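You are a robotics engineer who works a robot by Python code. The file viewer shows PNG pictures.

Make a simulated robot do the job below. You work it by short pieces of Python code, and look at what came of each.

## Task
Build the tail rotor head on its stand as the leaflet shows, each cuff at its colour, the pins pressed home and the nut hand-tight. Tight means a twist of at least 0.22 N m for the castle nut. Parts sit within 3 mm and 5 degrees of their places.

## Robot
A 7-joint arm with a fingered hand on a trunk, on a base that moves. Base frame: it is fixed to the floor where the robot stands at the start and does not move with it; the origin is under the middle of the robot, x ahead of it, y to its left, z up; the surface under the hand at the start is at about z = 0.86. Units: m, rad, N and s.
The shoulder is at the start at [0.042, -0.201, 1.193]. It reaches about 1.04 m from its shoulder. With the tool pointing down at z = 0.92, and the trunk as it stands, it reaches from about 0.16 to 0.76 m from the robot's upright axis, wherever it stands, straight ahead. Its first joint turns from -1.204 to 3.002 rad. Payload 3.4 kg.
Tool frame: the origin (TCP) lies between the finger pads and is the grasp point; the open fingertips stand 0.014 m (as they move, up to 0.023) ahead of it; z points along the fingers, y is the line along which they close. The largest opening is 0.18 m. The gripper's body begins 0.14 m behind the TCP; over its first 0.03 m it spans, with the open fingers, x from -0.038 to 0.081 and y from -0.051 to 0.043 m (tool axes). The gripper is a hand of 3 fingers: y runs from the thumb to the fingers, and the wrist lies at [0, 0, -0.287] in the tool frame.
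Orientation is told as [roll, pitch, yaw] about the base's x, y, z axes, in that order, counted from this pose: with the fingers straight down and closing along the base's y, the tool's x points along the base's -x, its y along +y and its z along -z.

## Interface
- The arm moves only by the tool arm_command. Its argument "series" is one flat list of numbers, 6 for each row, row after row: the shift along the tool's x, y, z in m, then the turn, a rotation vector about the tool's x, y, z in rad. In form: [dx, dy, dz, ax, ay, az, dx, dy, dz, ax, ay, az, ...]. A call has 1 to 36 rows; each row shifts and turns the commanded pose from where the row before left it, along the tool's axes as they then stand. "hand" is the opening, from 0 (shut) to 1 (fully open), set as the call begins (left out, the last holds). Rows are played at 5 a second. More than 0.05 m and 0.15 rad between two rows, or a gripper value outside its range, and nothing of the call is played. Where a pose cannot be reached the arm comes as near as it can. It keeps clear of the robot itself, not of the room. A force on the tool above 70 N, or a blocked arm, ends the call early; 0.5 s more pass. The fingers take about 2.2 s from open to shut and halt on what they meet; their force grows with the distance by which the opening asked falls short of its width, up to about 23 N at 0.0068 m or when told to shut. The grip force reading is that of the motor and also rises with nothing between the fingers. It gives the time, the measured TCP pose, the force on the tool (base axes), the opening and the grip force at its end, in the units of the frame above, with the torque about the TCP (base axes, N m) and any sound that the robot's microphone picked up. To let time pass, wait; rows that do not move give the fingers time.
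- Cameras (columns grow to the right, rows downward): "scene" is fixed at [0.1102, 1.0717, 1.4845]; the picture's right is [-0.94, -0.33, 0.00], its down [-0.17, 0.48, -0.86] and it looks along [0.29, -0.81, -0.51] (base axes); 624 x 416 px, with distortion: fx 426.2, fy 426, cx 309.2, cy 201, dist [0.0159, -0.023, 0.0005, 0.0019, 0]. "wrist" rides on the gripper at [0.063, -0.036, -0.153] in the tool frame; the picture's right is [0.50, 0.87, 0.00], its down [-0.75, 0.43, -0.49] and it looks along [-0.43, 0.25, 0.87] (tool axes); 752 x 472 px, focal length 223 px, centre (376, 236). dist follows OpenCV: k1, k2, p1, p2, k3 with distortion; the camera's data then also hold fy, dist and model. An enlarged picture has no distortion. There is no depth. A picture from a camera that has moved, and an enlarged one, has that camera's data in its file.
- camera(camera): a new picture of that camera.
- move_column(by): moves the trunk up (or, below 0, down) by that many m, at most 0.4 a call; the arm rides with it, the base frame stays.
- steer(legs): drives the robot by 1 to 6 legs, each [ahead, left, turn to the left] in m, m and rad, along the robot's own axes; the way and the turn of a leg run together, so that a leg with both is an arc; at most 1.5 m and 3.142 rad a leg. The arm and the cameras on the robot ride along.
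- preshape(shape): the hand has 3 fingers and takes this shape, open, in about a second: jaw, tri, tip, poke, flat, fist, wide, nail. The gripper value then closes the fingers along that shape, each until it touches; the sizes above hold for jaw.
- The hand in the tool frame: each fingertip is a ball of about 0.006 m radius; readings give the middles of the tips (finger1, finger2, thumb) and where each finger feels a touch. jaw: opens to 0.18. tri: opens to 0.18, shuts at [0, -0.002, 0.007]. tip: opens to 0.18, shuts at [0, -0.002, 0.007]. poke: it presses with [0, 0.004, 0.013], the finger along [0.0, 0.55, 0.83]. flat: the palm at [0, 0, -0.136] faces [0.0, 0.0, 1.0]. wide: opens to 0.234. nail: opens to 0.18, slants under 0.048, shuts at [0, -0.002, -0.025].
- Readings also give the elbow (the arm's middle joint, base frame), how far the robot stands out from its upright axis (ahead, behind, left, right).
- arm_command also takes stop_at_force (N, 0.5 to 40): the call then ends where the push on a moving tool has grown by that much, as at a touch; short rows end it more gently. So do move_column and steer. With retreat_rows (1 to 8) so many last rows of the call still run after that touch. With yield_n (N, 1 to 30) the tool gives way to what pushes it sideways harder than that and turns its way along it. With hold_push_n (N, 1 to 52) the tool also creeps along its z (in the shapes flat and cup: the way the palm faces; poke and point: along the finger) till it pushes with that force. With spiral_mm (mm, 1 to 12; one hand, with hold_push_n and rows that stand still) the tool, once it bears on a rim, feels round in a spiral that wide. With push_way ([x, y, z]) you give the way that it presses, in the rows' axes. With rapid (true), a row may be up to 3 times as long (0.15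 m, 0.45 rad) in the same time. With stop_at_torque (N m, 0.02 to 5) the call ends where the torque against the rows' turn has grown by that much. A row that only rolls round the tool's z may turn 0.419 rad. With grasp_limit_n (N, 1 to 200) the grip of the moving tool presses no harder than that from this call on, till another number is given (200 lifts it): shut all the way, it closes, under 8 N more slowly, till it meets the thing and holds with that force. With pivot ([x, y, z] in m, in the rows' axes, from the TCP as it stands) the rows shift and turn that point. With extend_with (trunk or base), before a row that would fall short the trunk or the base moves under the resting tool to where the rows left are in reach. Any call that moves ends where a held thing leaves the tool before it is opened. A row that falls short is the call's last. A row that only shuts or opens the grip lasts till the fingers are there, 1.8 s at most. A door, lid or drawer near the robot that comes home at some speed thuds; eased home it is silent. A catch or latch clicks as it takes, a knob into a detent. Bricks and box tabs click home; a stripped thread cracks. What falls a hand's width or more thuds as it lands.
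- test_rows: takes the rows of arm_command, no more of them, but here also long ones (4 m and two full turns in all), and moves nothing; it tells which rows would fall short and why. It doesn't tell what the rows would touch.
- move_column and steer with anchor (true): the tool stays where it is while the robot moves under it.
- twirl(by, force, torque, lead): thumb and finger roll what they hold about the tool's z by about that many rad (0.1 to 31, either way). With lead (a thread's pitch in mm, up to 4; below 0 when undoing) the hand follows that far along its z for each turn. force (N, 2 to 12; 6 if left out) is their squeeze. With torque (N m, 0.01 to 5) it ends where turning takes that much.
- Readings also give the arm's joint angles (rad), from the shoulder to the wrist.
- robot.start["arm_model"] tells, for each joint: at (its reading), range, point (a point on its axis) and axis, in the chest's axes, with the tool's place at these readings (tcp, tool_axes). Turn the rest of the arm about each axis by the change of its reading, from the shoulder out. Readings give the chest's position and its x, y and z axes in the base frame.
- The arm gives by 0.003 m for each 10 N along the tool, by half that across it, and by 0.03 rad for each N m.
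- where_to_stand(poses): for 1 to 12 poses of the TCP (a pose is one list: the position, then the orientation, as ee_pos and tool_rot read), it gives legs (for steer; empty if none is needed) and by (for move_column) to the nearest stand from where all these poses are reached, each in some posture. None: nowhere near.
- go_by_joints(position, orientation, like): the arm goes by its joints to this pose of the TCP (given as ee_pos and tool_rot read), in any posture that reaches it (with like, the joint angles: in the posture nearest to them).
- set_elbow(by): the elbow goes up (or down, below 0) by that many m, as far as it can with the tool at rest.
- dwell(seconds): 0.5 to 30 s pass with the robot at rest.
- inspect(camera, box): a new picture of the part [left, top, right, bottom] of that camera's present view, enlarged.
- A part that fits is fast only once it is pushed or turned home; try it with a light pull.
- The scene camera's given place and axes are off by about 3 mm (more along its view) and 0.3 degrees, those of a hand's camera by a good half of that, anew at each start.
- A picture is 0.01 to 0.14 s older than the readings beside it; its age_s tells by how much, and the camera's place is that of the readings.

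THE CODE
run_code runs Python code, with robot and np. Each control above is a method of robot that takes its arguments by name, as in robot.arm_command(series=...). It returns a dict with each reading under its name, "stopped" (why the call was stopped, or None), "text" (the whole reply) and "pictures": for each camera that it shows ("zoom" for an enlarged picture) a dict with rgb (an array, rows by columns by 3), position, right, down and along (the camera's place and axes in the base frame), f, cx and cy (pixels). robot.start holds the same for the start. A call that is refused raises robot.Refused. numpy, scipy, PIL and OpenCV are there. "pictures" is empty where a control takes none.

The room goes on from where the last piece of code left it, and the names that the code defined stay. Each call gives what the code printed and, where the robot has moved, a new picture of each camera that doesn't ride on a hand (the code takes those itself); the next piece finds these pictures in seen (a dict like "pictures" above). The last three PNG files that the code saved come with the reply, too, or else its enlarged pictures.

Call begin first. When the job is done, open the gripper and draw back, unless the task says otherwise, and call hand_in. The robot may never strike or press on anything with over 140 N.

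Request:
begin()

```text
The code runs in /workdir/runs/start0.
t: 0.0
ee_pos: [0.4056, -0.1828, 1.1743]
tool_rot: [0.002, -0.001, 0.001]
force: [-0.7, -0.2, 0.4]
ft_torque: [-0.01, -0.02, 0.01]
grip_width: 0.1798
gripper_force: 0.2
shape: jaw
fingertips: [[0.083, 0.0483, 0.0067], [-0.0829, 0.0478, 0.0073], [0.0006, -0.0958, 0.0064]]
joint angles: [-0.086, 2.567, 0.41, 1.913, -0.606, 1.356, 2.107]
elbow: [0.1199, -0.3971, 1.5152]
trunk travel left (down, up): [-0.3, 0.242]
robot x, y, heading: [-0.0022, -0.0005, 0.001]
stands out: [0.497, 0.256, 0.238, 0.489]
chest position: [0.0248, -0.0052, 1.1931]
chest axes: [[0.9972, 0.0003, -0.0742], [0.0, 1.0, 0.004], [0.0742, -0.004, 0.9972]]
at 0 s; pictures: scene
```

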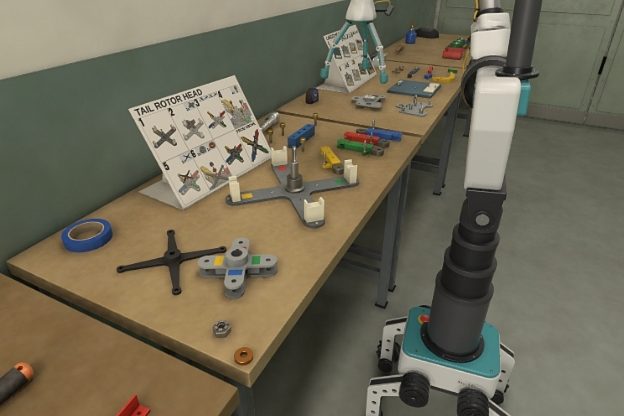

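```python
from PIL import Image
import json
print(robot.start.keys())
print(robot.start['arm_model'])
def save(p,name):
    Image.fromarray(np.asarray(p['rgb']).astype(np.uint8)).save(name)
r=robot.inspect(camera='scene',box=[120,70,280,215]); print(r['text']); save(r['pictures']['zoom'],'a.png')
r=robot.camera(camera='wrist'); print(r['text']); save(r['pictures']['wrist'],'b.png'); print({k:v for k,v in r['pictures']['wrist'].items() if k!='rgb'})
r=robot.inspect(camera='scene',box=[220,100,420,240]); save(r['pictures']['zoom'],'c.png')
```

```text
dict_keys(['stopped', 'text', 't', 'ee_pos', 'tool_rot', 'force', 'ft_torque', 'grip_width', 'gripper_force', 'shape', 'fingertips', 'joint angles', 'elbow', 'trunk travel left (down, up)', 'robot x, y, heading', 'stands out', 'chest position', 'chest axes', 'pictures', 'arm_model'])
{'at': [-0.08587, 2.56755, 0.41033, 1.91288, -0.60633, 1.35647, 2.10626], 'range': [[-1.15192, 2.96706], [-0.40143, 2.56563], [-2.56563, 2.56563], [0.03491, 2.51327], [-2.86234, 2.86234], [-2.00713, 2.00713], [-3.00197, 3.00197]], 'point': [[0.0173, -0.1212, 0.0009], [0.0173, -0.1961, 0.0012], [0.0254, -0.2585, 0.0981], [0.0742, -0.3931, 0.3285], [0.1834, -0.3493, 0.3381], [0.3561, -0.1722, 0.2986], [0.3603, -0.1725, 0.2437]], 'axis': [[-0.0003, -1.0, 0.004], [-0.9965, 0.0006, 0.0836], [0.07, -0.5397, 0.8389], [-0.3557, 0.7722, 0.5265], [0.8545, 0.4969, -0.1516], [-0.5081, 0.8602, -0.044], [0.0757, -0.0064, -0.9971]], 'slides': [False, False, False, False, False, False, False], 'tcp': [0.3778, -0.174, 0.0122], 'tool_axes': [[-0.9971, 0.0004, -0.0757], [0.0009, 1.0, -0.0063], [0.0757, -0.0064, -0.9971]]}
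2.85 times; it has an f, cx and cy of its own
taken
{'position': array([ 0.3418, -0.219 ,  1.3276]), 'right': array([-0.4982,  0.867 ,  0.0026]), 'down': array([0.7558, 0.4329, 0.4914]), 'along': array([ 0.4249,  0.2467, -0.8709]), 'f': 223.2, 'cx': 376.0, 'cy': 236.0, 'age_s': 0.087}
at 0 s; pictures: a.png, b.png, c.png
```

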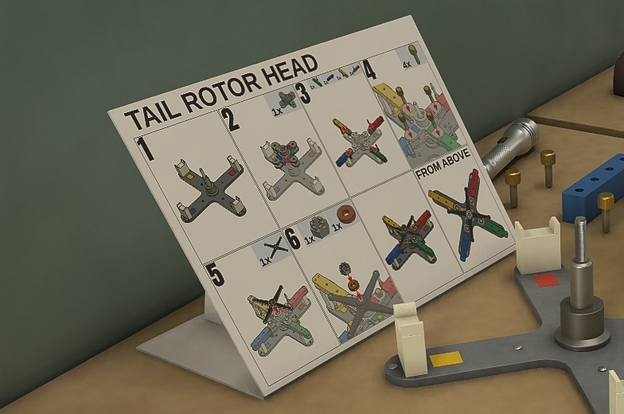

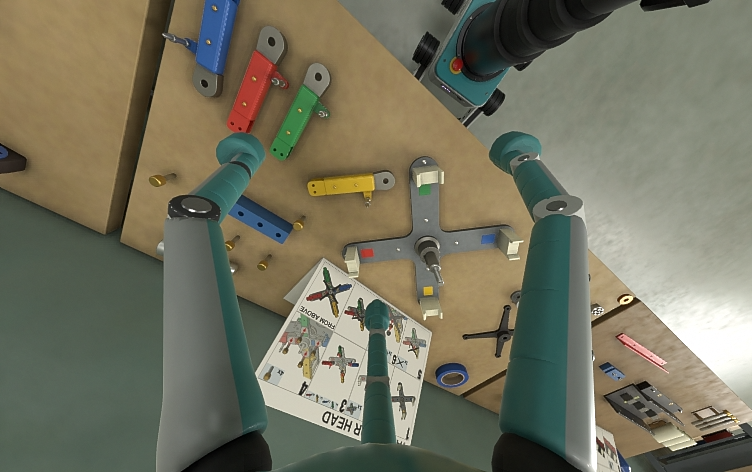

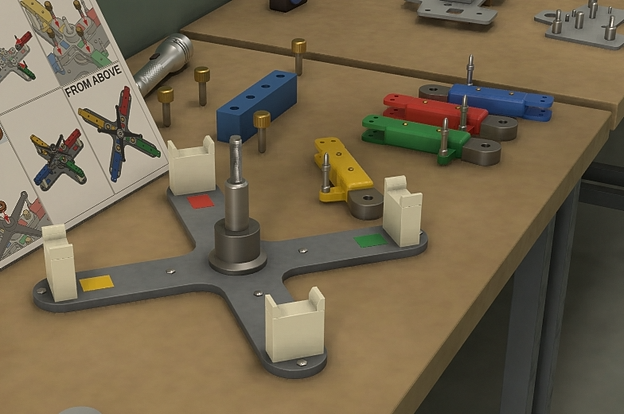

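```python
r=robot.inspect(camera='scene',box=[145,85,255,158]); save(r['pictures']['zoom'],'a.png');print(r['text'])
r=robot.inspect(camera='scene',box=[160,125,270,200]); save(r['pictures']['zoom'],'b.png')
r=robot.inspect(camera='wrist',box=[250,250,440,450]); p=r['pictures']['zoom']; Image.fromarray(p['rgb']).rotate(160,expand=True).save('c.png');print(r['text'],p['rgb'].shape)
```

```text
5.67 times; it has an f, cx and cy of its own
2.36 times; it has an f, cx and cy of its own (472, 752, 3)
at 0 s; pictures: a.png, b.png, c.png
```

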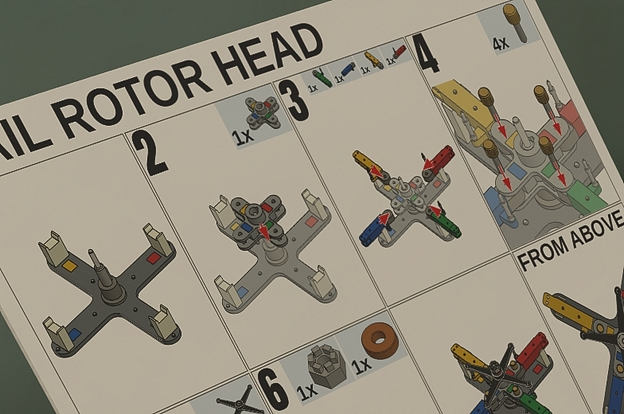

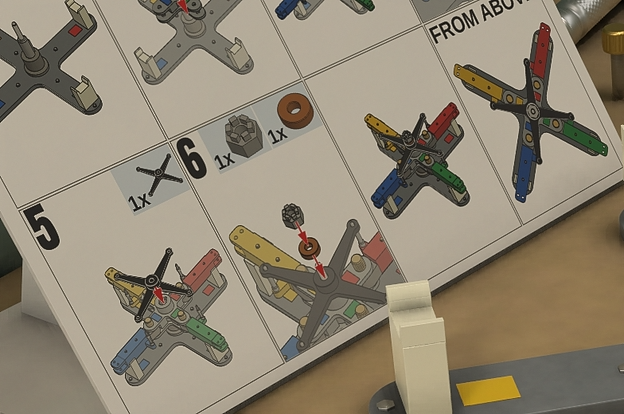

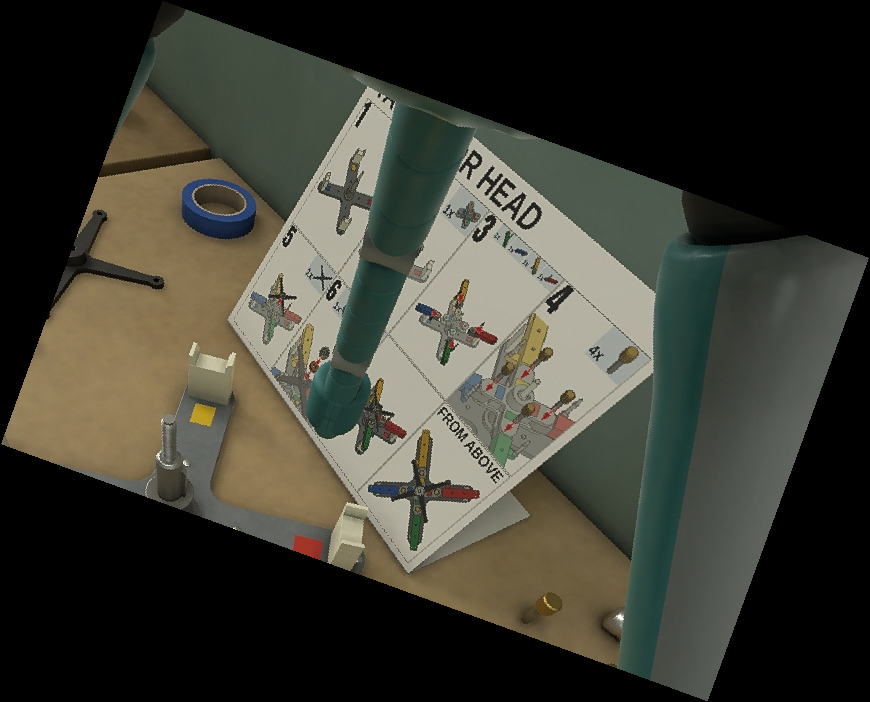

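```python
import cv2, time
from scipy.spatial.transform import Rotation as Rot
R0=np.diag([-1.,1,-1])
def Rof(rpy): return Rot.from_euler('xyz',rpy).as_matrix()@R0
def rpyof(R): return Rot.from_matrix(R@R0.T).as_euler('xyz')
S={'r':robot.start}
def ray(p,u,v):
    if 'dist' in p and p['dist'] is not None:
        K=np.array([[p['f'],0,p['cx']],[0,p.get('fy',p['f']),p['cy']],[0,0,1.]])
        x,y=cv2.undistortPoints(np.array([[[u,v]]],float),K,np.array(p['dist'],float))[0,0]
    else:
        x=(u-p['cx'])/p['f']; y=(v-p['cy'])/p.get('fy',p['f'])
    d=np.array(p['right'])*x+np.array(p['down'])*y+np.array(p['along'])
    return np.array(p['position'],float),d/np.linalg.norm(d)
def onz(p,u,v,z):
    o,d=ray(p,u,v); return o+d*(z-o[2])/d[2]
def proj(p,X):
    X=np.atleast_2d(X)-np.array(p['position'])
    x=X@np.array(p['right']);y=X@np.array(p['down']);z=X@np.array(p['along'])
    return np.stack([p['cx']+p['f']*x/z,p['cy']+p.get('fy',p['f'])*y/z],1)
def tri(obs):
    A=np.zeros((3,3));b=np.zeros(3)
    rs=[ray(*o) for o in obs]
    for o,d in rs:
        M=np.eye(3)-np.outer(d,d);A+=M;b+=M@o
    X=np.linalg.solve(A,b)
    return X,[float(np.round(np.linalg.norm(np.cross(X-o,d))*1000,2)) for o,d in rs]
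np.set_printoptions(precision=4,suppress=True,linewidth=160)
sc=robot.camera(camera='scene')['pictures']['scene']
print({k:v for k,v in sc.items() if k!='rgb'})
w0=robot.camera(camera='wrist')['pictures']['wrist']
for n,(u,v,z) in dict(mast=(294,190,.87),hub=(237,262,.885),spider=(173,257,.87),nut=(222,329,.865),washer=(243,355,.865),tape=(87,235,.87),yel=(331,157,.87),grn=(357,146,.87),red=(365,138,.87),blu=(382,133,.87),leafL=(183,209,.86),leafR=(274,152,.86),corner=(248,374,.86),corner2=(421,137,.86)).items():
    print(n,onz(sc,u,v,z))
for n,(u,v,z) in dict(mast=(427,247,.87),yel=(348,184,.87),grn=(297,118,.87),red=(254,88,.87),blu=(215,35,.87),leafR=(324,258,.86),leafL=(432,332,.86),washer=(626,299,.865),nut=(597,310,.865),p1=(158,180,.89),p2=(299,225,.89),p3=(263,265,.89),p4=(229,246,.89)).items():
    print(n,onz(w0,u,v,z))
r=robot.inspect(camera='scene',box=[110,215,290,375]); save(r['pictures']['zoom'],'a.png')
r=robot.inspect(camera='scene',box=[185,228,290,305]); save(r['pictures']['zoom'],'b.png')
r=robot.inspect(camera='wrist',box=[150,0,400,220]); save(r['pictures']['zoom'],'c.png')
```

```text
{'position': array([0.1102, 1.0717, 1.4845]), 'right': array([-0.9425, -0.3342,  0.    ]), 'down': array([-0.1696,  0.4782, -0.8617]), 'along': array([ 0.2879, -0.8122, -0.5074]), 'f': 426.2, 'cx': 309.2, 'cy': 201.0, 'fy': 426.0, 'dist': array([ 0.0159, -0.023 ,  0.0005,  0.0019,  0.    ]), 'model': 'radial', 'age_s': 0.104}
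mast [0.523  0.0424 0.87  ]
hub [0.5126 0.4186 0.885 ]
spider [0.6715 0.4354 0.87  ]
nut [0.4579 0.5861 0.865 ]
washer [0.3927 0.6268 0.865 ]
tape [0.9273 0.4318 0.87  ]
yel [ 0.488  -0.2187  0.87  ]
grn [ 0.4269 -0.3417  0.87  ]
red [ 0.417  -0.4264  0.87  ]
blu [ 0.3664 -0.4985  0.87  ]
leafL [0.7829 0.2317 0.86  ]
leafR [ 0.6996 -0.2126  0.86  ]
corner [0.3687 0.6558 0.86  ]
corner2 [ 0.2205 -0.5323  0.86  ]
mast [0.5302 0.0331 0.87  ]
yel [ 0.4863 -0.2018  0.87  ]
grn [ 0.4233 -0.3359  0.87  ]
red [ 0.4167 -0.4154  0.87  ]
blu [ 0.3779 -0.4864  0.87  ]
leafR [ 0.6915 -0.1694  0.86  ]
leafL [0.7853 0.2426 0.86  ]
washer [0.3927 0.631  0.865 ]
nut [0.4613 0.5999 0.865 ]
p1 [ 0.6587 -0.5302  0.89  ]
p2 [ 0.6151 -0.255   0.89  ]
p3 [ 0.7615 -0.2926  0.89  ]
p4 [ 0.7466 -0.3759  0.89  ]
at 0 s; pictures: a.png, b.png, c.png
```

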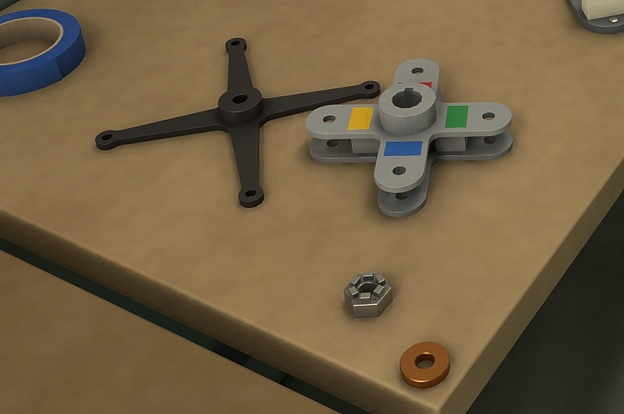

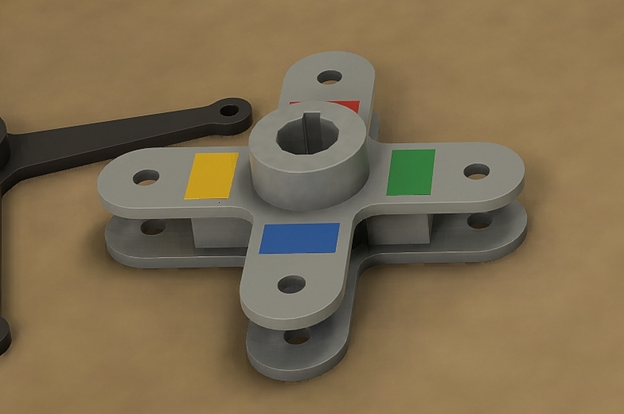

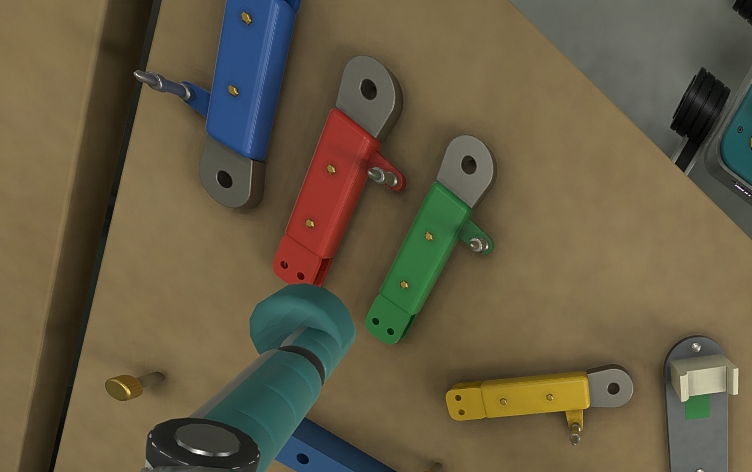

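```python
def upd(r):
    if 'ee_pos' in r: S['r']=r
    return r
def pose():
    r=S['r']; return np.array(r['ee_pos'],float),Rof(r['tool_rot'])
def brief(r=None):
    r=r or S['r']
    print('t',r.get('t'),'pos',np.array(r['ee_pos']),'rot',np.array(r['tool_rot']),'F',r['force'],'T',r['ft_torque'],'w',r['grip_width'],'gf',r['gripper_force'],'stop',r['stopped'])
for h in (0.5,0.25,0.1):
    r=upd(robot.arm_command(series=[0]*6*5,hand=h)); print(r['text']); print(r['pictures'].keys())
w=robot.camera(camera='wrist')['pictures']['wrist']; save(w,'a.png')
print(repr(r['ee_pos']),repr(r['tool_rot']))
```

```text
t: 3.7
ee_pos: [0.404, -0.1822, 1.1761]
tool_rot: [0.002, 0.001, 0.001]
force: [0.3, 0.7, 0.3]
mean force: [-0.02, -0.13, -0.1]
ft_torque: [-0.01, 0.03, 0.0]
grip_width: 0.0892
gripper_force: 0.0
shape: jaw
fingertips: [[0.0448, 0.025, 0.0077], [-0.044, 0.0246, 0.008], [-0.0003, -0.0507, 0.0081]]
joint angles: [-0.084, 2.569, 0.412, 1.915, -0.602, 1.358, 2.108]
elbow: [0.1191, -0.3993, 1.5131]
joints allow a turn about the tool's z of: [0.873, -5.585]
trunk travel left (down, up): [-0.3, 0.242]
robot x, y, heading: [-0.0022, -0.0005, 0.001]
stands out: [0.488, 0.256, 0.238, 0.488]
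chest position: [0.0248, -0.0052, 1.1931]
chest axes: [[0.9972, 0.0003, -0.0741], [0.0, 1.0, 0.004], [0.0741, -0.004, 0.9972]]
dict_keys([])
t: 5.7
ee_pos: [0.404, -0.1821, 1.1761]
tool_rot: [0.003, 0.001, 0.001]
force: [-0.4, 0.4, 0.4]
mean force: [0.05, 0.02, -0.13]
ft_torque: [0.0, 0.0, 0.02]
grip_width: 0.044
gripper_force: 0.0
shape: jaw
fingertips: [[0.0253, 0.0148, 0.0069], [-0.0254, 0.0143, 0.0073], [0.0, -0.0289, 0.0086]]
joint angles: [-0.084, 2.569, 0.412, 1.915, -0.602, 1.358, 2.108]
elbow: [0.1191, -0.3993, 1.5131]
joints allow a turn about the tool's z of: [0.873, -5.585]
trunk travel left (down, up): [-0.3, 0.242]
robot x, y, heading: [-0.0022, -0.0005, 0.001]
stands out: [0.489, 0.256, 0.238, 0.488]
chest position: [0.0248, -0.0052, 1.1931]
chest axes: [[0.9972, 0.0003, -0.0742], [0.0, 1.0, 0.004], [0.0742, -0.004, 0.9972]]
dict_keys([])
t: 7.5
ee_pos: [0.404, -0.1821, 1.1761]
tool_rot: [0.003, 0.001, 0.001]
force: [0.7, 0.2, 0.4]
mean force: [0.13, 0.12, -0.02]
ft_torque: [-0.02, 0.03, 0.0]
grip_width: 0.0192
gripper_force: 0.0
shape: jaw
fingertips: [[0.0132, 0.0071, 0.0064], [-0.0126, 0.0073, 0.007], [0.0001, -0.0162, 0.0071]]
joint angles: [-0.084, 2.569, 0.412, 1.915, -0.602, 1.358, 2.108]
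elbow: [0.1191, -0.3993, 1.5131]
joints allow a turn about the tool's z of: [0.873, -5.585]
trunk travel left (down, up): [-0.3, 0.242]
robot x, y, heading: [-0.0022, -0.0005, 0.001]
stands out: [0.489, 0.256, 0.238, 0.488]
chest position: [0.0248, -0.0052, 1.1931]
chest axes: [[0.9972, 0.0003, -0.0742], [0.0, 1.0, 0.004], [0.0742, -0.004, 0.9972]]
dict_keys([])
[0.404, -0.1821, 1.1761] [0.003, 0.001, 0.001]
at 7 s; pictures: scene, a.png
```

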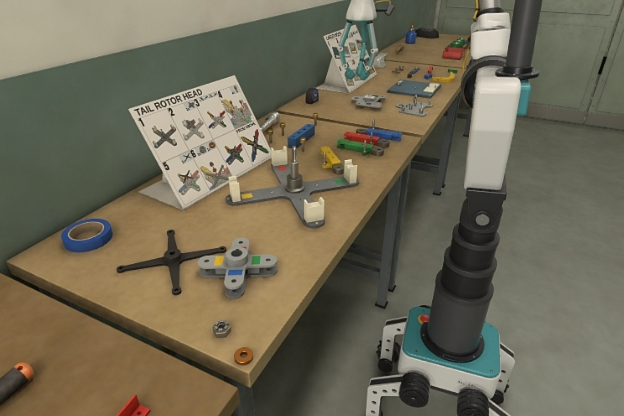

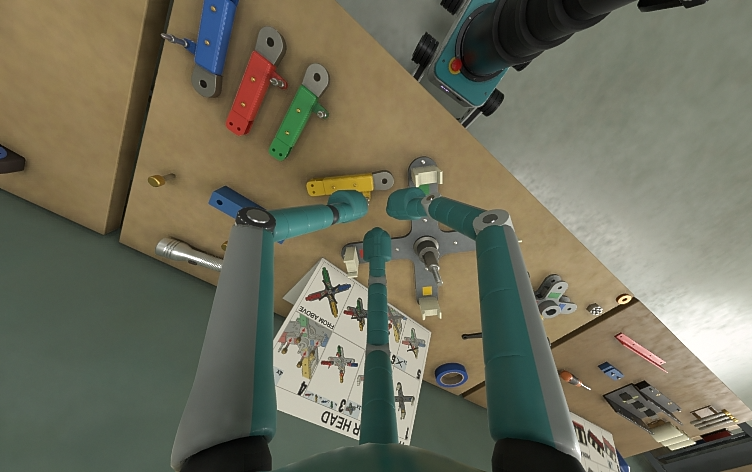

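```python
r=robot.inspect(camera='wrist',box=[310,170,450,280]); save(r['pictures']['zoom'],'a.png')
r=robot.inspect(camera='scene',box=[305,15,410,90]); save(r['pictures']['zoom'],'b.png')
r=upd(robot.preshape(shape='nail'));print(r['text'])
r=upd(robot.arm_command(series=[0]*6*5,hand=0.1)); print(r['text'])
r=robot.inspect(camera='wrist',box=[280,130,480,300]); save(r['pictures']['zoom'],'c.png')
```

```text
t: 8.3
ee_pos: [0.404, -0.1821, 1.1761]
tool_rot: [0.003, 0.001, 0.001]
force: [-0.1, 1.0, 0.3]
ft_torque: [0.0, 0.04, -0.01]
grip_width: 0.1799
gripper_force: 0.1
shape: nail
fingertips: [[0.0831, 0.0479, 0.0076], [-0.0826, 0.0482, 0.0077], [0.0002, -0.0965, 0.008]]
joint angles: [-0.084, 2.569, 0.412, 1.915, -0.602, 1.358, 2.108]
elbow: [0.1191, -0.3993, 1.5131]
trunk travel left (down, up): [-0.3, 0.242]
robot x, y, heading: [-0.0022, -0.0005, 0.001]
stands out: [0.495, 0.256, 0.238, 0.488]
chest position: [0.0248, -0.0052, 1.1931]
chest axes: [[0.9972, 0.0003, -0.0742], [0.0, 1.0, 0.004], [0.0742, -0.004, 0.9972]]
t: 11.8
ee_pos: [0.404, -0.1821, 1.1761]
tool_rot: [0.003, 0.001, 0.001]
force: [0.2, 0.6, -0.3]
mean force: [-0.07, -0.06, 0.11]
ft_torque: [0.03, 0.03, 0.0]
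grip_width: 0.0183
gripper_force: 0.1
shape: nail
fingertips: [[0.0136, 0.0075, -0.0251], [-0.0139, 0.0069, -0.0245], [0.0005, -0.0145, -0.0244]]
joint angles: [-0.084, 2.569, 0.412, 1.915, -0.602, 1.358, 2.108]
elbow: [0.1191, -0.3993, 1.5131]
joints allow a turn about the tool's z of: [0.873, -5.585]
trunk travel left (down, up): [-0.3, 0.242]
robot x, y, heading: [-0.0022, -0.0005, 0.001]
stands out: [0.489, 0.256, 0.238, 0.488]
chest position: [0.0248, -0.0052, 1.1931]
chest axes: [[0.9972, 0.0003, -0.0742], [0.0, 1.0, 0.004], [0.0742, -0.004, 0.9972]]
at 12 s; pictures: scene, a.png, b.png, c.png
```

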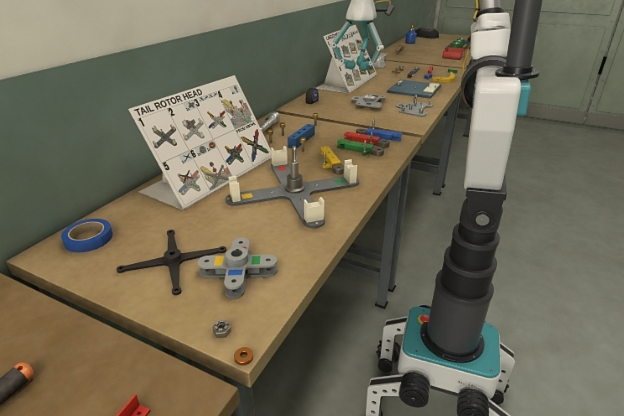

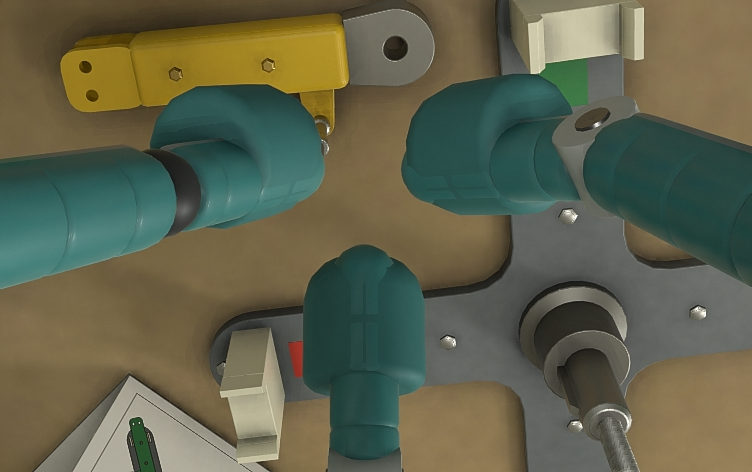

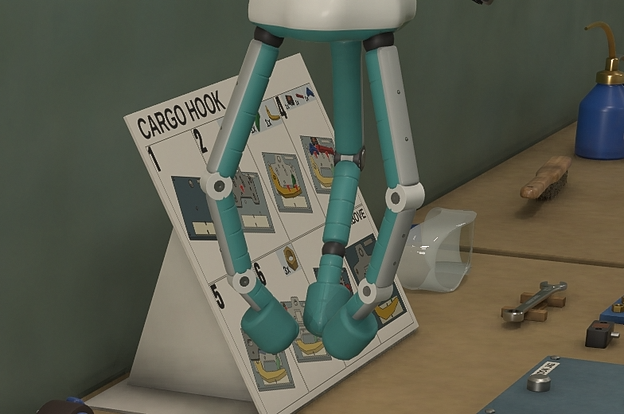

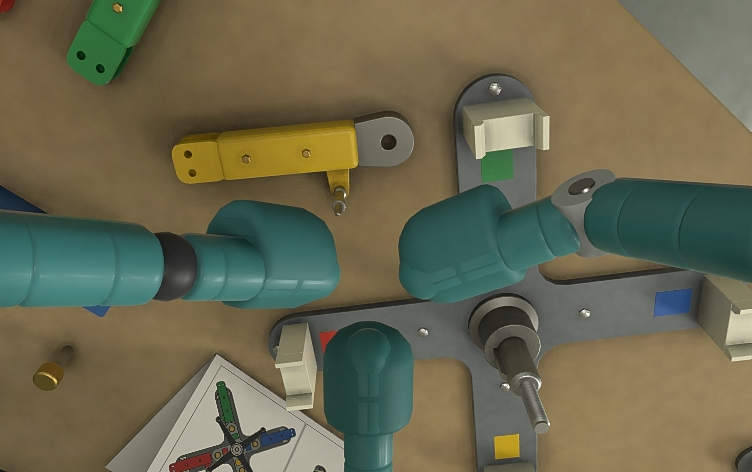

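```python
def rows_to(p0,R0_,p1,R1,step=0.04,astep=0.13):
    rv=Rot.from_matrix(R0_.T@R1).as_rotvec()
    n=int(max(1,np.ceil(np.linalg.norm(p1-p0)/step-1e-9),np.ceil(np.linalg.norm(rv)/astep-1e-9)))
    rows=[];R=R0_.copy();d=(p1-p0)/n
    for i in range(n):
        rows.append(list(R.T@d)+list(rv/n)); R=R@Rot.from_rotvec(rv/n).as_matrix()
    return rows
def play(rows,**kw):
    r=None
    for i in range(0,len(rows),36):
        r=upd(robot.arm_command(series=[float(x) for row in rows[i:i+36] for x in row],**kw))
        if r['stopped']: print('STOPPED:',r['stopped']); break
    return r
def Ryaw(y): return Rof([0,0,y])
def yawnow(): return S['r']['tool_rot'][2]
def goto(p,R=None,step=0.04,astep=0.13,fix=1,tol=0.0004,**kw):
    p=np.array(p,float)
    p0,Rc=pose()
    if R is None: R=Rc
    elif np.isscalar(R): R=Ryaw(R)
    r=play(rows_to(p0,Rc,p,R,step,astep),**kw)
    for k in range(fix):
        if r['stopped']: break
        p0,Rc=pose()
        e=np.linalg.norm(p-p0); ea=np.linalg.norm(Rot.from_matrix(Rc.T@R).as_rotvec())
        if e<tol and ea<0.003: break
        if e>0.01 or ea>0.05: print('far off',p-p0,ea); print(r['text']); break
        r=play(rows_to(p0,Rc,p,R,step,astep),**kw)
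    return r
def test(p,R):
    p0,Rc=pose()
    if np.isscalar(R): R=Ryaw(R)
    rows=rows_to(p0,Rc,np.array(p,float),R,0.08,0.25)
    return robot.test_rows(series=[float(x) for row in rows for x in row])['text']
def wcam(): 
    p=robot.camera(camera='wrist')['pictures']['wrist']; p['pose']=pose(); return p
def zoom(box,cam='wrist'):
    p=robot.inspect(camera=cam,box=[int(round(b)) for b in box])['pictures']['zoom']; p['pose']=pose(); return p
r=upd(robot.preshape(shape='jaw'))
print(test([0.47,0.0,1.12],0))
print(test([0.47,0.42,1.12],0))
print(test([0.42,0.62,1.0],0))
print(test([0.75,-0.37,0.92],0))
print(test([0.66,-0.53,0.92],0))
```

```text
would fall short: row 3 (row 3: joint 2 at its end (1 is at the shoulder); short by 0.059 m and 0.0 rad; another posture of the arm reaches the last pose; with extend_with the robot looks for a place from which the rows are in reach)
fingertips at the last pose, as now bent (base frame): [[0.389, 0.047, 1.111], [0.551, 0.046, 1.111], [0.47, -0.096, 1.112]]
would fall short: row 2, 3, 4, 5, 6, 7, 8 (row 2: joint 2 at its end (1 is at the shoulder); short by 0.017 m and 0.0 rad; no clear posture reaches the last pose from here; it does with the base 0.071 m ahead and 0.071 to the left and the trunk moved by 0.15; it does with the tool turned by [0.524, 0.0, 0.0] rad about the base axes; with extend_with the robot looks for a place from which the rows are in reach)
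fingertips at the last pose, as now bent (base frame): [[0.389, 0.467, 1.11], [0.551, 0.466, 1.111], [0.47, 0.324, 1.111]]
would fall short: row 2, 3, 4, 5, 6, 7, 8, 9, 10, 11 (row 2: joint 2 at its end (1 is at the shoulder); short by 0.005 m and 0.0 rad; no clear posture reaches the last pose from here; it does with the base 0.0 m ahead and 0.3 to the left; with extend_with the robot looks for a place from which the rows are in reach)
fingertips at the last pose, as now bent (base frame): [[0.34, 0.667, 0.989], [0.502, 0.666, 0.99], [0.421, 0.524, 0.99]]
would fall short: row 6 (row 6: joint 1, 2 at its end (1 is at the shoulder); short by 0.04 m and 0.0 rad; another posture of the arm reaches the last pose; with extend_with the robot looks for a place from which the rows are in reach)
fingertips at the last pose, as now bent (base frame): [[0.669, -0.324, 0.912], [0.831, -0.324, 0.913], [0.749, -0.466, 0.913]]
every row is in reach
fingertips at the last pose, as now bent (base frame): [[0.578, -0.484, 0.913], [0.74, -0.484, 0.913], [0.659, -0.626, 0.913]]
at 13 s; pictures: scene
```

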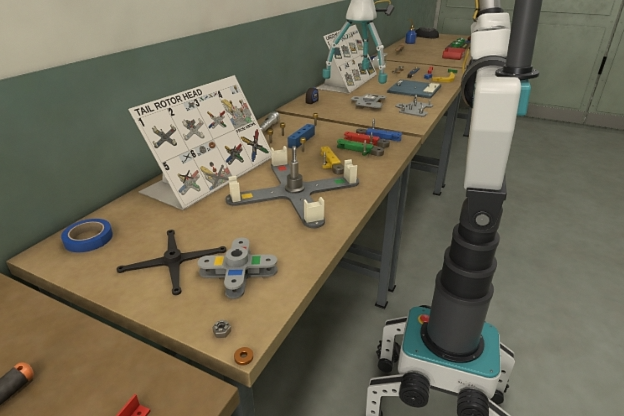

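```python
AM=robot.start['arm_model']
Q0=np.array(AM['at']);RNG=np.array(AM['range']);PT=np.array(AM['point']);AX=np.array(AM['axis']);AX/=np.linalg.norm(AX,axis=1)[:,None]
TCP0=np.array(AM['tcp']);TA0=np.array(AM['tool_axes']).T
def fk_chest(q):
    R=np.eye(3);t=np.zeros(3);pts=[];axs=[]
    for i in range(7):
        pts.append(R@PT[i]+t);axs.append(R@AX[i])
        Ri=Rot.from_rotvec(AX[i]*(q[i]-Q0[i])).as_matrix()
        t=t+R@(PT[i]-Ri@PT[i]);R=R@Ri
    return R@TCP0+t,R@TA0,np.array(pts),np.array(axs)
def chest(r=None):
    r=r or S['r'];return np.array(r['chest position']),np.array(r['chest axes']).T
def fk(q,ch=None):
    c,C=ch or chest();p,R,pts,axs=fk_chest(q);return c+C@p,C@R,c+pts@C.T,axs@C.T
print(fk(S['r']['joint angles'])[:3],pose())
from scipy.optimize import least_squares
MID=RNG.mean(1);HALF=(RNG[:,1]-RNG[:,0])/2
def ik(p,R,q0,ch=None,w=0.01):
    def f(q):
        pp,RR,_,_=fk(q,ch)
        return np.r_[(pp-p)*10,Rot.from_matrix(RR@R.T).as_rotvec()*2,w*((q-MID)/HALF)**3]
    s=least_squares(f,np.clip(q0,RNG[:,0]+1e-3,RNG[:,1]-1e-3),bounds=(RNG[:,0],RNG[:,1]))
    return s.x,np.linalg.norm(s.fun[:6])
q=np.array(S['r']['joint angles'])
c,C=chest()
for dz in (0,0.12,0.24):
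  for p in ([0.53,0.035,0.93],[0.53,0.035,1.05],[0.42,-0.35,0.88],[0.75,-0.37,0.89],[0.51,0.42,0.9]):
    qq,e=ik(np.array(p),Ryaw(0.5),q,(c+[0,0,dz],C))
    print(dz,p,qq.round(2),round(e,3),fk(qq,(c+[0,0,dz],C))[2][3].round(2))
print(robot.where_to_stand(poses=[[0.53,0.035,0.93,0,0,0],[0.53,0.035,1.08,0,0,0],[0.51,0.42,0.9,0,0,0],[0.51,0.42,1.05,0,0,0]])['text'])
```

```text
(array([ 0.4007, -0.1776,  1.1772]), array([[-0.9999,  0.0003, -0.0008],
       [ 0.0003,  1.    , -0.0014],
       [ 0.0008, -0.0014, -1.    ]]), array([[ 0.0421, -0.1264,  1.1922],
       [ 0.0421, -0.2013,  1.1922],
       [ 0.0572, -0.2639,  1.2881],
       [ 0.1226, -0.3991,  1.5141],
       [ 0.2321, -0.355 ,  1.5158],
       [ 0.401 , -0.1773,  1.4644],
       [ 0.401 , -0.1773,  1.4093]])) (array([ 0.404 , -0.1821,  1.1761]), array([[-1.   , -0.001, -0.001],
       [-0.001,  1.   ,  0.003],
       [ 0.001,  0.003, -1.   ]]))
0 [0.53, 0.035, 0.93] [-1.15  2.57  1.17  1.76 -1.29  1.08  2.16] 0.604 [ 0.37 -0.39  1.3 ]
0 [0.53, 0.035, 1.05] [-1.15  2.57  1.45  1.68 -1.25  1.39  2.16] 0.545 [ 0.36 -0.38  1.3 ]
0 [0.42, -0.35, 0.88] [-0.49  2.04  0.23  1.98 -1.33  1.08  1.6 ] 0.0 [ 0.17 -0.54  1.33]
0 [0.75, -0.37, 0.89] [-1.15  2.57  0.52  0.83 -0.72  1.12  1.  ] 0.247 [ 0.36 -0.4   1.28]
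0 [0.51, 0.42, 0.9] [-1.15  2.57  1.08  1.97 -1.15  0.37  2.16] 3.277 [ 0.37 -0.39  1.29]
0.12 [0.53, 0.035, 0.93] [-1.15  2.57  0.88  1.82 -1.32  0.73  2.12] 0.891 [ 0.37 -0.39  1.41]
0.12 [0.53, 0.035, 1.05] [-1.15  2.57  1.17  1.76 -1.29  1.08  2.16] 0.604 [ 0.37 -0.39  1.42]
0.12 [0.42, -0.35, 0.88] [-0.84  2.15  0.24  1.89 -1.41  0.77  1.67] 0.0 [ 0.23 -0.52  1.42]
0.12 [0.75, -0.37, 0.89] [-1.15  2.57  0.26  1.09 -0.5   0.69  0.94] 0.577 [ 0.36 -0.4   1.39]
0.12 [0.51, 0.42, 0.9] [-1.15  2.57  0.93  2.3   1.03 -0.33 -0.04] 3.592 [ 0.37 -0.39  1.41]
0.24 [0.53, 0.035, 0.93] [-1.15  2.57  0.63  1.84 -1.29  0.41  2.02] 1.449 [ 0.36 -0.4   1.52]
0.24 [0.53, 0.035, 1.05] [-1.15  2.57  0.88  1.82 -1.32  0.73  2.12] 0.891 [ 0.37 -0.39  1.53]
0.24 [0.42, -0.35, 0.88] [-1.15  2.5   0.02  1.73 -1.08  0.26  1.54] 0.0 [ 0.34 -0.43  1.51]
0.24 [0.75, -0.37, 0.89] [-1.15  2.57  0.04  1.37 -0.02  0.26  0.53] 1.198 [ 0.36 -0.41  1.51]
0.24 [0.51, 0.42, 0.9] [-1.15  2.57  0.78  2.29  0.91 -0.28  0.  ] 4.148 [ 0.37 -0.39  1.52]
legs: [[0.15, 0.15, 0.0]]
by: 0.0
at 13 s; pictures: scene
```

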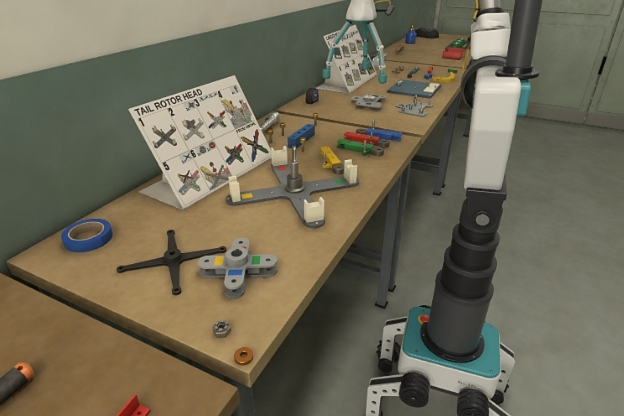

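```python
rng=np.random.default_rng(0)
def margin(q): return np.minimum(q-RNG[:,0],RNG[:,1]-q)
def iks(p,R,ch=None,n=25):
    out=[]
    for k in range(n):
        q,e=ik(np.array(p,float),R,rng.uniform(RNG[:,0],RNG[:,1]),ch)
        if e<0.005 and not any(np.abs(q-o).max()<0.25 for o in out): out.append(q)
    return sorted(out,key=lambda q:-margin(q).min())
for dz in (0,0.2):
  for p in ([0.53,0.035,0.93],[0.53,0.035,1.05],[0.42,-0.35,0.88],[0.75,-0.37,0.89],[0.51,0.3,0.9]):
    ch=(c+[0,0,dz],C)
    print(dz,p)
    for qq in iks(p,Ryaw(0.5),ch,n=14)[:4]:
        print('    ',qq.round(2),margin(qq).min().round(2),fk(qq,ch)[2][3].round(2))
```

```text
0 [0.53, 0.035, 0.93]
     [ 1.86  0.33 -1.81  1.5  -1.35  1.42  2.19] 0.59 [ 0.41 -0.3   1.26]
0 [0.53, 0.035, 1.05]
     [ 2.08  0.32 -1.84  1.44 -1.14  1.51  2.12] 0.49 [ 0.39 -0.29  1.34]
     [ 2.06  0.35 -1.67  1.8   1.96 -1.53 -0.64] 0.48 [ 0.38 -0.3   1.34]
0 [0.42, -0.35, 0.88]
     [-0.49  2.04  0.23  1.98 -1.33  1.08  1.6 ] 0.52 [ 0.17 -0.54  1.33]
     [ 1.49  1.39 -1.47  1.97 -1.61  1.54  1.65] 0.47 [ 0.14 -0.57  1.18]
     [ 1.41  1.42 -1.41  2.36  1.5  -1.55 -1.14] 0.16 [ 0.13 -0.58  1.18]
     [ 2.55 -0.06  2.57  2.33  1.03  0.46 -0.35] 0.0 [ 0.3  -0.19  1.48]
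0 [0.75, -0.37, 0.89]
     [ 1.63  0.58 -1.59  0.89  1.58 -1.54 -1.76] 0.46 [ 0.38 -0.38  1.19]
     [ 1.63  0.51 -1.62  0.39 -1.53  1.54  0.95] 0.36 [ 0.39 -0.36  1.19]
     [ 1.74 -0.09  1.86  0.88  1.32  1.42  0.31] 0.31 [ 0.43 -0.2   1.22]
0 [0.51, 0.3, 0.9]
     [ 1.69 -0.32 -1.64  1.21  1.64 -1.51 -0.54] 0.08 [ 0.4  -0.05  1.21]
     [ 1.69 -0.36 -1.7   0.78 -1.43  1.5   2.2 ] 0.04 [ 0.39 -0.04  1.21]
0.2 [0.53, 0.035, 0.93]
     [ 1.43  0.31 -1.72  1.39 -1.74  1.33  2.18] 0.68 [ 0.41 -0.29  1.31]
     [ 1.39  0.34 -1.74  1.78  1.28 -1.38 -0.59] 0.63 [ 0.4 -0.3  1.3]
0.2 [0.53, 0.035, 1.05]
     [ 1.69  0.33 -1.78  1.48 -1.51  1.38  2.21] 0.63 [ 0.42 -0.3   1.4 ]
     [ 1.68  0.36 -1.76  1.88  1.55 -1.4  -0.55] 0.61 [ 0.41 -0.31  1.4 ]
0.2 [0.42, -0.35, 0.88]
     [ 0.97  1.25 -1.35  1.79 -1.88  1.2   1.64] 0.72 [ 0.16 -0.56  1.3 ]
     [ 0.79  1.27 -1.29  2.15  1.06 -1.26 -1.15] 0.37 [ 0.14 -0.56  1.29]
     [ 1.81 -0.29  2.45  1.78 -1.58 -0.73  2.8 ] 0.11 [ 0.42 -0.11  1.43]
0.2 [0.75, -0.37, 0.89]
0.2 [0.51, 0.3, 0.9]
at 13 s; pictures: none, as the robot has not moved
```

```python
r=upd(robot.move_column(by=0.15)); brief()
print(r['chest position'],r['chest axes'])
tp=[0.40,-0.2,1.27]
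qq,e=ik(np.array(tp),Ryaw(0),np.array([1.9,0.8,-1.7,1.8,-1.3,1.4,2.1]));print(qq,e,fk(qq)[2][3])
try:
    r=upd(robot.go_by_joints(position=tp,orientation=[0,0,0],like=[float(x) for x in qq])); print(r['text'])
except robot.Refused as ex: print(ex)
```

```text
t 15.1 pos [ 0.4026 -0.1827  1.3251] rot [ 0.002  0.004 -0.001] F [-0.3, 0.2, 0.3] T [0.05, -0.02, -0.02] w 0.1792 gf 0.1 stop None
[0.0044, -0.0063, 1.3424] [[1.0, 0.0, -0.0069], [0.0, 1.0, 0.004], [0.0069, -0.004, 1.0]]
[ 2.2685  0.9599 -1.8667  1.9014 -1.1144  1.7135  2.4862] 3.553975558062299e-05 [ 0.2168 -0.5001  1.4927]
t: 21.1
ee_pos: [0.4012, -0.2008, 1.2695]
tool_rot: [0.006, 0.005, 0.0]
force: [0.2, -0.6, -0.7]
ft_torque: [-0.01, 0.03, 0.04]
grip_width: 0.1792
gripper_force: 0.1
shape: jaw
fingertips: [[0.0833, 0.0477, 0.0071], [-0.0831, 0.0476, 0.0071], [0.0, -0.0964, 0.0068]]
joint angles: [2.229, 0.958, -1.81, 1.902, -1.121, 1.737, 2.508]
elbow: [0.2205, -0.4977, 1.4858]
trunk travel left (down, up): [-0.45, 0.092]
robot x, y, heading: [-0.0023, -0.0006, 0.001]
stands out: [0.507, 0.256, 0.238, 0.582]
chest position: [0.0052, -0.0079, 1.3432]
chest axes: [[1.0, -0.0001, -0.0075], [0.0002, 1.0, 0.0047], [0.0075, -0.0047, 1.0]]
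at 21 s; pictures: scene
```

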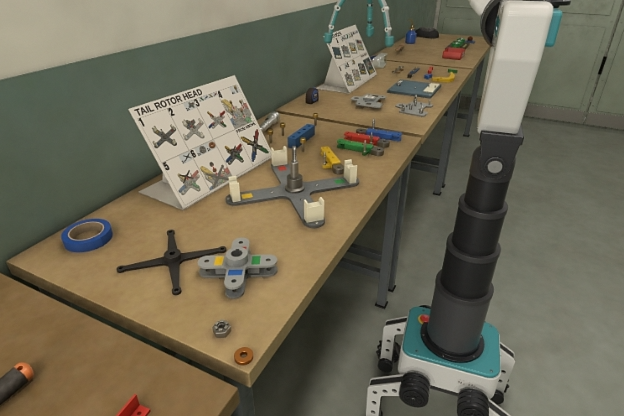

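```python
print(test([0.5,0.0,1.15],0.3))
goto([0.5,0.0,1.15],0.3); brief()
V={}
V['s1']=wcam(); save(V['s1'],'a.png')
```

```text
every row is in reach
fingertips at the last pose, as now bent (base frame): [[0.406, 0.021, 1.142], [0.564, 0.071, 1.143], [0.528, -0.092, 1.144]]
t 23.8 pos [0.5001 0.0015 1.1486] rot [-0.005 -0.002  0.301] F [0.4, -0.1, -0.9] T [0.0, -0.01, 0.0] w 0.1792 gf 0.0 stop None
at 24 s; pictures: scene, a.png
```

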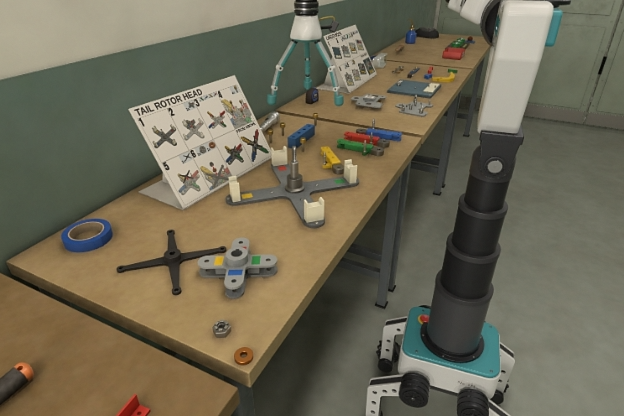

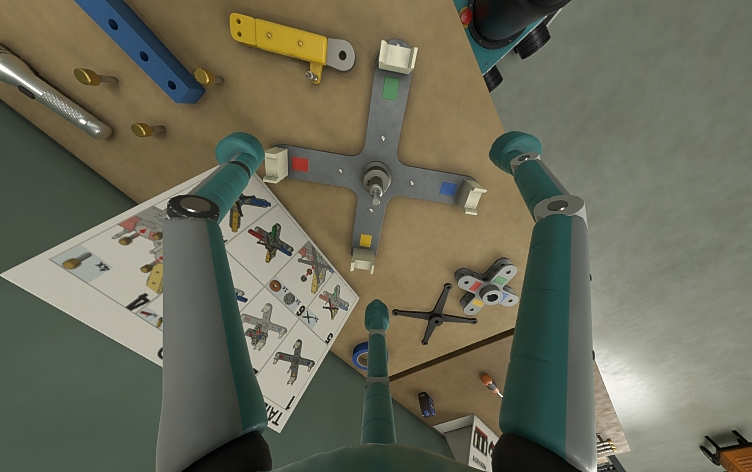

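```python
goto([0.56,-0.06,1.15],0.0); brief()
V['s2']=wcam(); save(V['s2'],'a.png')
def zoomat(X,half=0.05,cam=None):
    p=cam or wcam()
    u=proj(p,X)[0]; dist=np.dot(np.array(X)-p['position'],p['along'])
    hw=max(63,half/dist*p['f']*752/472); hh=hw*472/752
    u0=np.clip(u[0],hw,752-hw);v0=np.clip(u[1],hh,472-hh)
    return zoom([u0-hw,v0-hh,u0+hw,v0+hh])
z=zoomat([0.76,-0.08,0.91],0.09); Image.fromarray(z['rgb']).rotate(180).save('b.png')
z=zoomat([0.8,0.08,0.91],0.09); Image.fromarray(z['rgb']).rotate(180).save('c.png')
```

```text
t 25.5 pos [ 0.5619 -0.059   1.15  ] rot [ 0.003  0.    -0.002] F [0.3, -0.2, -0.2] T [0.0, 0.02, -0.01] w 0.1792 gf 0.1 stop None
at 26 s; pictures: scene, a.png, b.png, c.png
```

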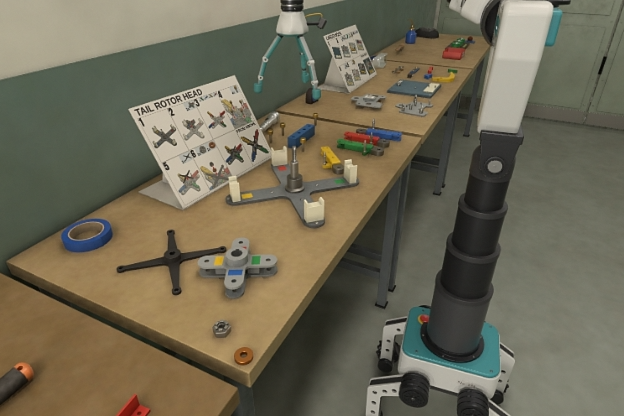

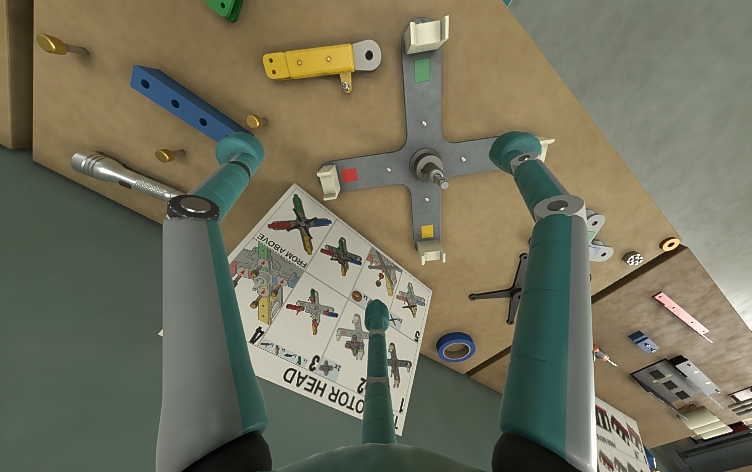

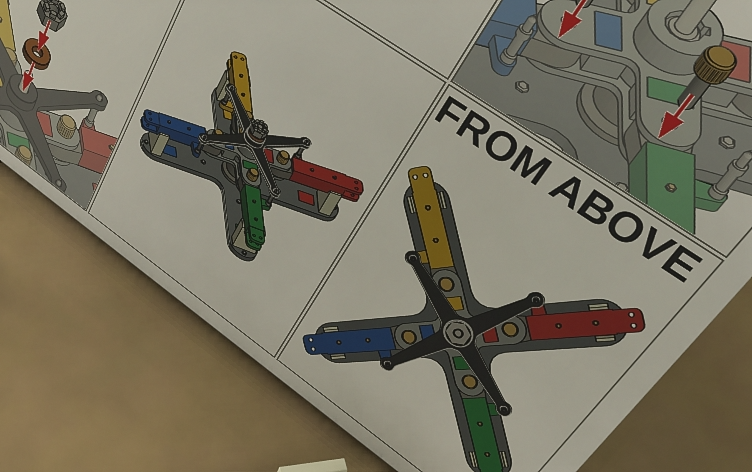

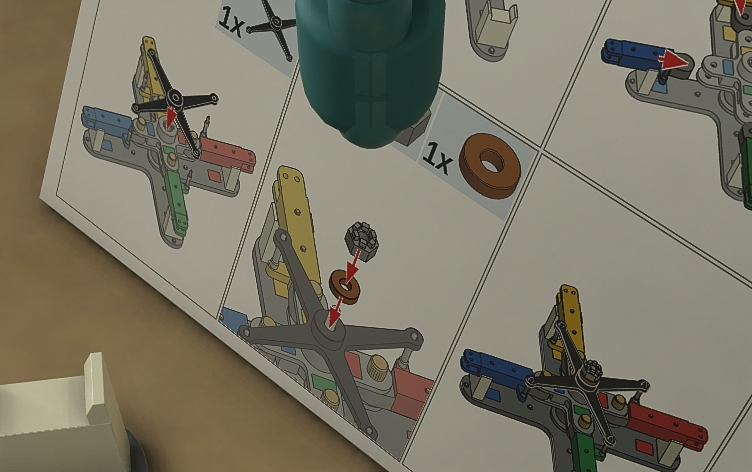

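```python
p=V['s1']
for n,(u,v) in dict(green=(390,89),red=(300,164),blue=(450,188),yellow=(365,241)).items(): print(n,onz(p,u,v,0.867))
print(tri([(V['s1'],376,201),(V['s2'],445,185)]))
print(tri([(V['s1'],390,89),(V['s2'],422,70)]),tri([(V['s1'],300,164),(V['s2'],350,175)]))
PATCH={n:onz(p,u,v,0.867) for n,(u,v) in dict(green=(390,89),red=(300,164),blue=(450,188),yellow=(365,241)).items()}
CAL=[]
def calview():
    w=wcam(); d={'w':w}
    for n,X in PATCH.items():
        u=proj(w,X)[0]
        if 30<u[0]<720 and 20<u[1]<450: d[n]=zoomat(X,0.02,w)
    CAL.append(d)
for (x,y,z,yw) in [(0.53,0.035,1.1,0),(0.53,0.035,1.06,0.7),(0.53,0.035,1.1,1.5),(0.53,0.035,1.06,2.3),(0.53,0.035,1.1,3.1)]:
    goto([x,y,z],yw,fix=0); brief(); calview()
def sheet(ims,name,cols=4,sz=(376,236)):
    rows=(len(ims)+cols-1)//cols
    M=Image.new('RGB',(cols*sz[0],rows*sz[1]))
    for i,a in enumerate(ims):
        if a is not None: M.paste(Image.fromarray(a).resize(sz,Image.LANCZOS),((i%cols)*sz[0],(i//cols)*sz[1]))
    M.save(name)
sheet([d[n]['rgb'] if n in d else None for d in CAL for n in PATCH],'a.png')
print(S['r']['joint angles'])
```

```text
green [ 0.4165 -0.0596  0.867 ]
red [ 0.62   -0.0858  0.867 ]
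blue [0.4373 0.1463 0.867 ]
yellow [0.6479 0.1198 0.867 ]
(array([0.5263, 0.0265, 1.0147]), [0.58, 0.58])
(array([ 0.4178, -0.0597,  0.889 ]), [0.68, 0.68]) (array([ 0.611 , -0.0838,  0.8904]), [0.16, 0.16])
t 27.4 pos [0.5285 0.0367 1.0996] rot [0.    0.007 0.007] F [0.0, 0.0, 0.3] T [-0.01, 0.01, 0.01] w 0.1792 gf 0.1 stop None
t 29.9 pos [0.5311 0.0332 1.06  ] rot [-0.007 -0.002  0.701] F [0.3, -0.4, 0.3] T [0.03, 0.01, -0.04] w 0.1792 gf 0.0 stop None
t 32.0 pos [0.5305 0.0352 1.1001] rot [-0.003 -0.006  1.495] F [-1.1, 0.1, 0.0] T [-0.03, -0.01, 0.02] w 0.1792 gf 0.1 stop None
t 33.9 pos [0.5271 0.0346 1.0615] rot [ 0.001 -0.003  2.301] F [1.1, -0.4, -1.0] T [0.01, -0.02, -0.02] w 0.1792 gf 0.0 stop None
t 35.8 pos [0.5325 0.0347 1.0989] rot [0.008 0.    3.104] F [0.1, -0.1, 0.4] T [-0.01, -0.01, 0.01] w 0.1792 gf 0.1 stop None
[1.749, 0.314, -1.714, 1.415, -1.4, 1.518, -0.449]
at 36 s; pictures: scene, a.png
```

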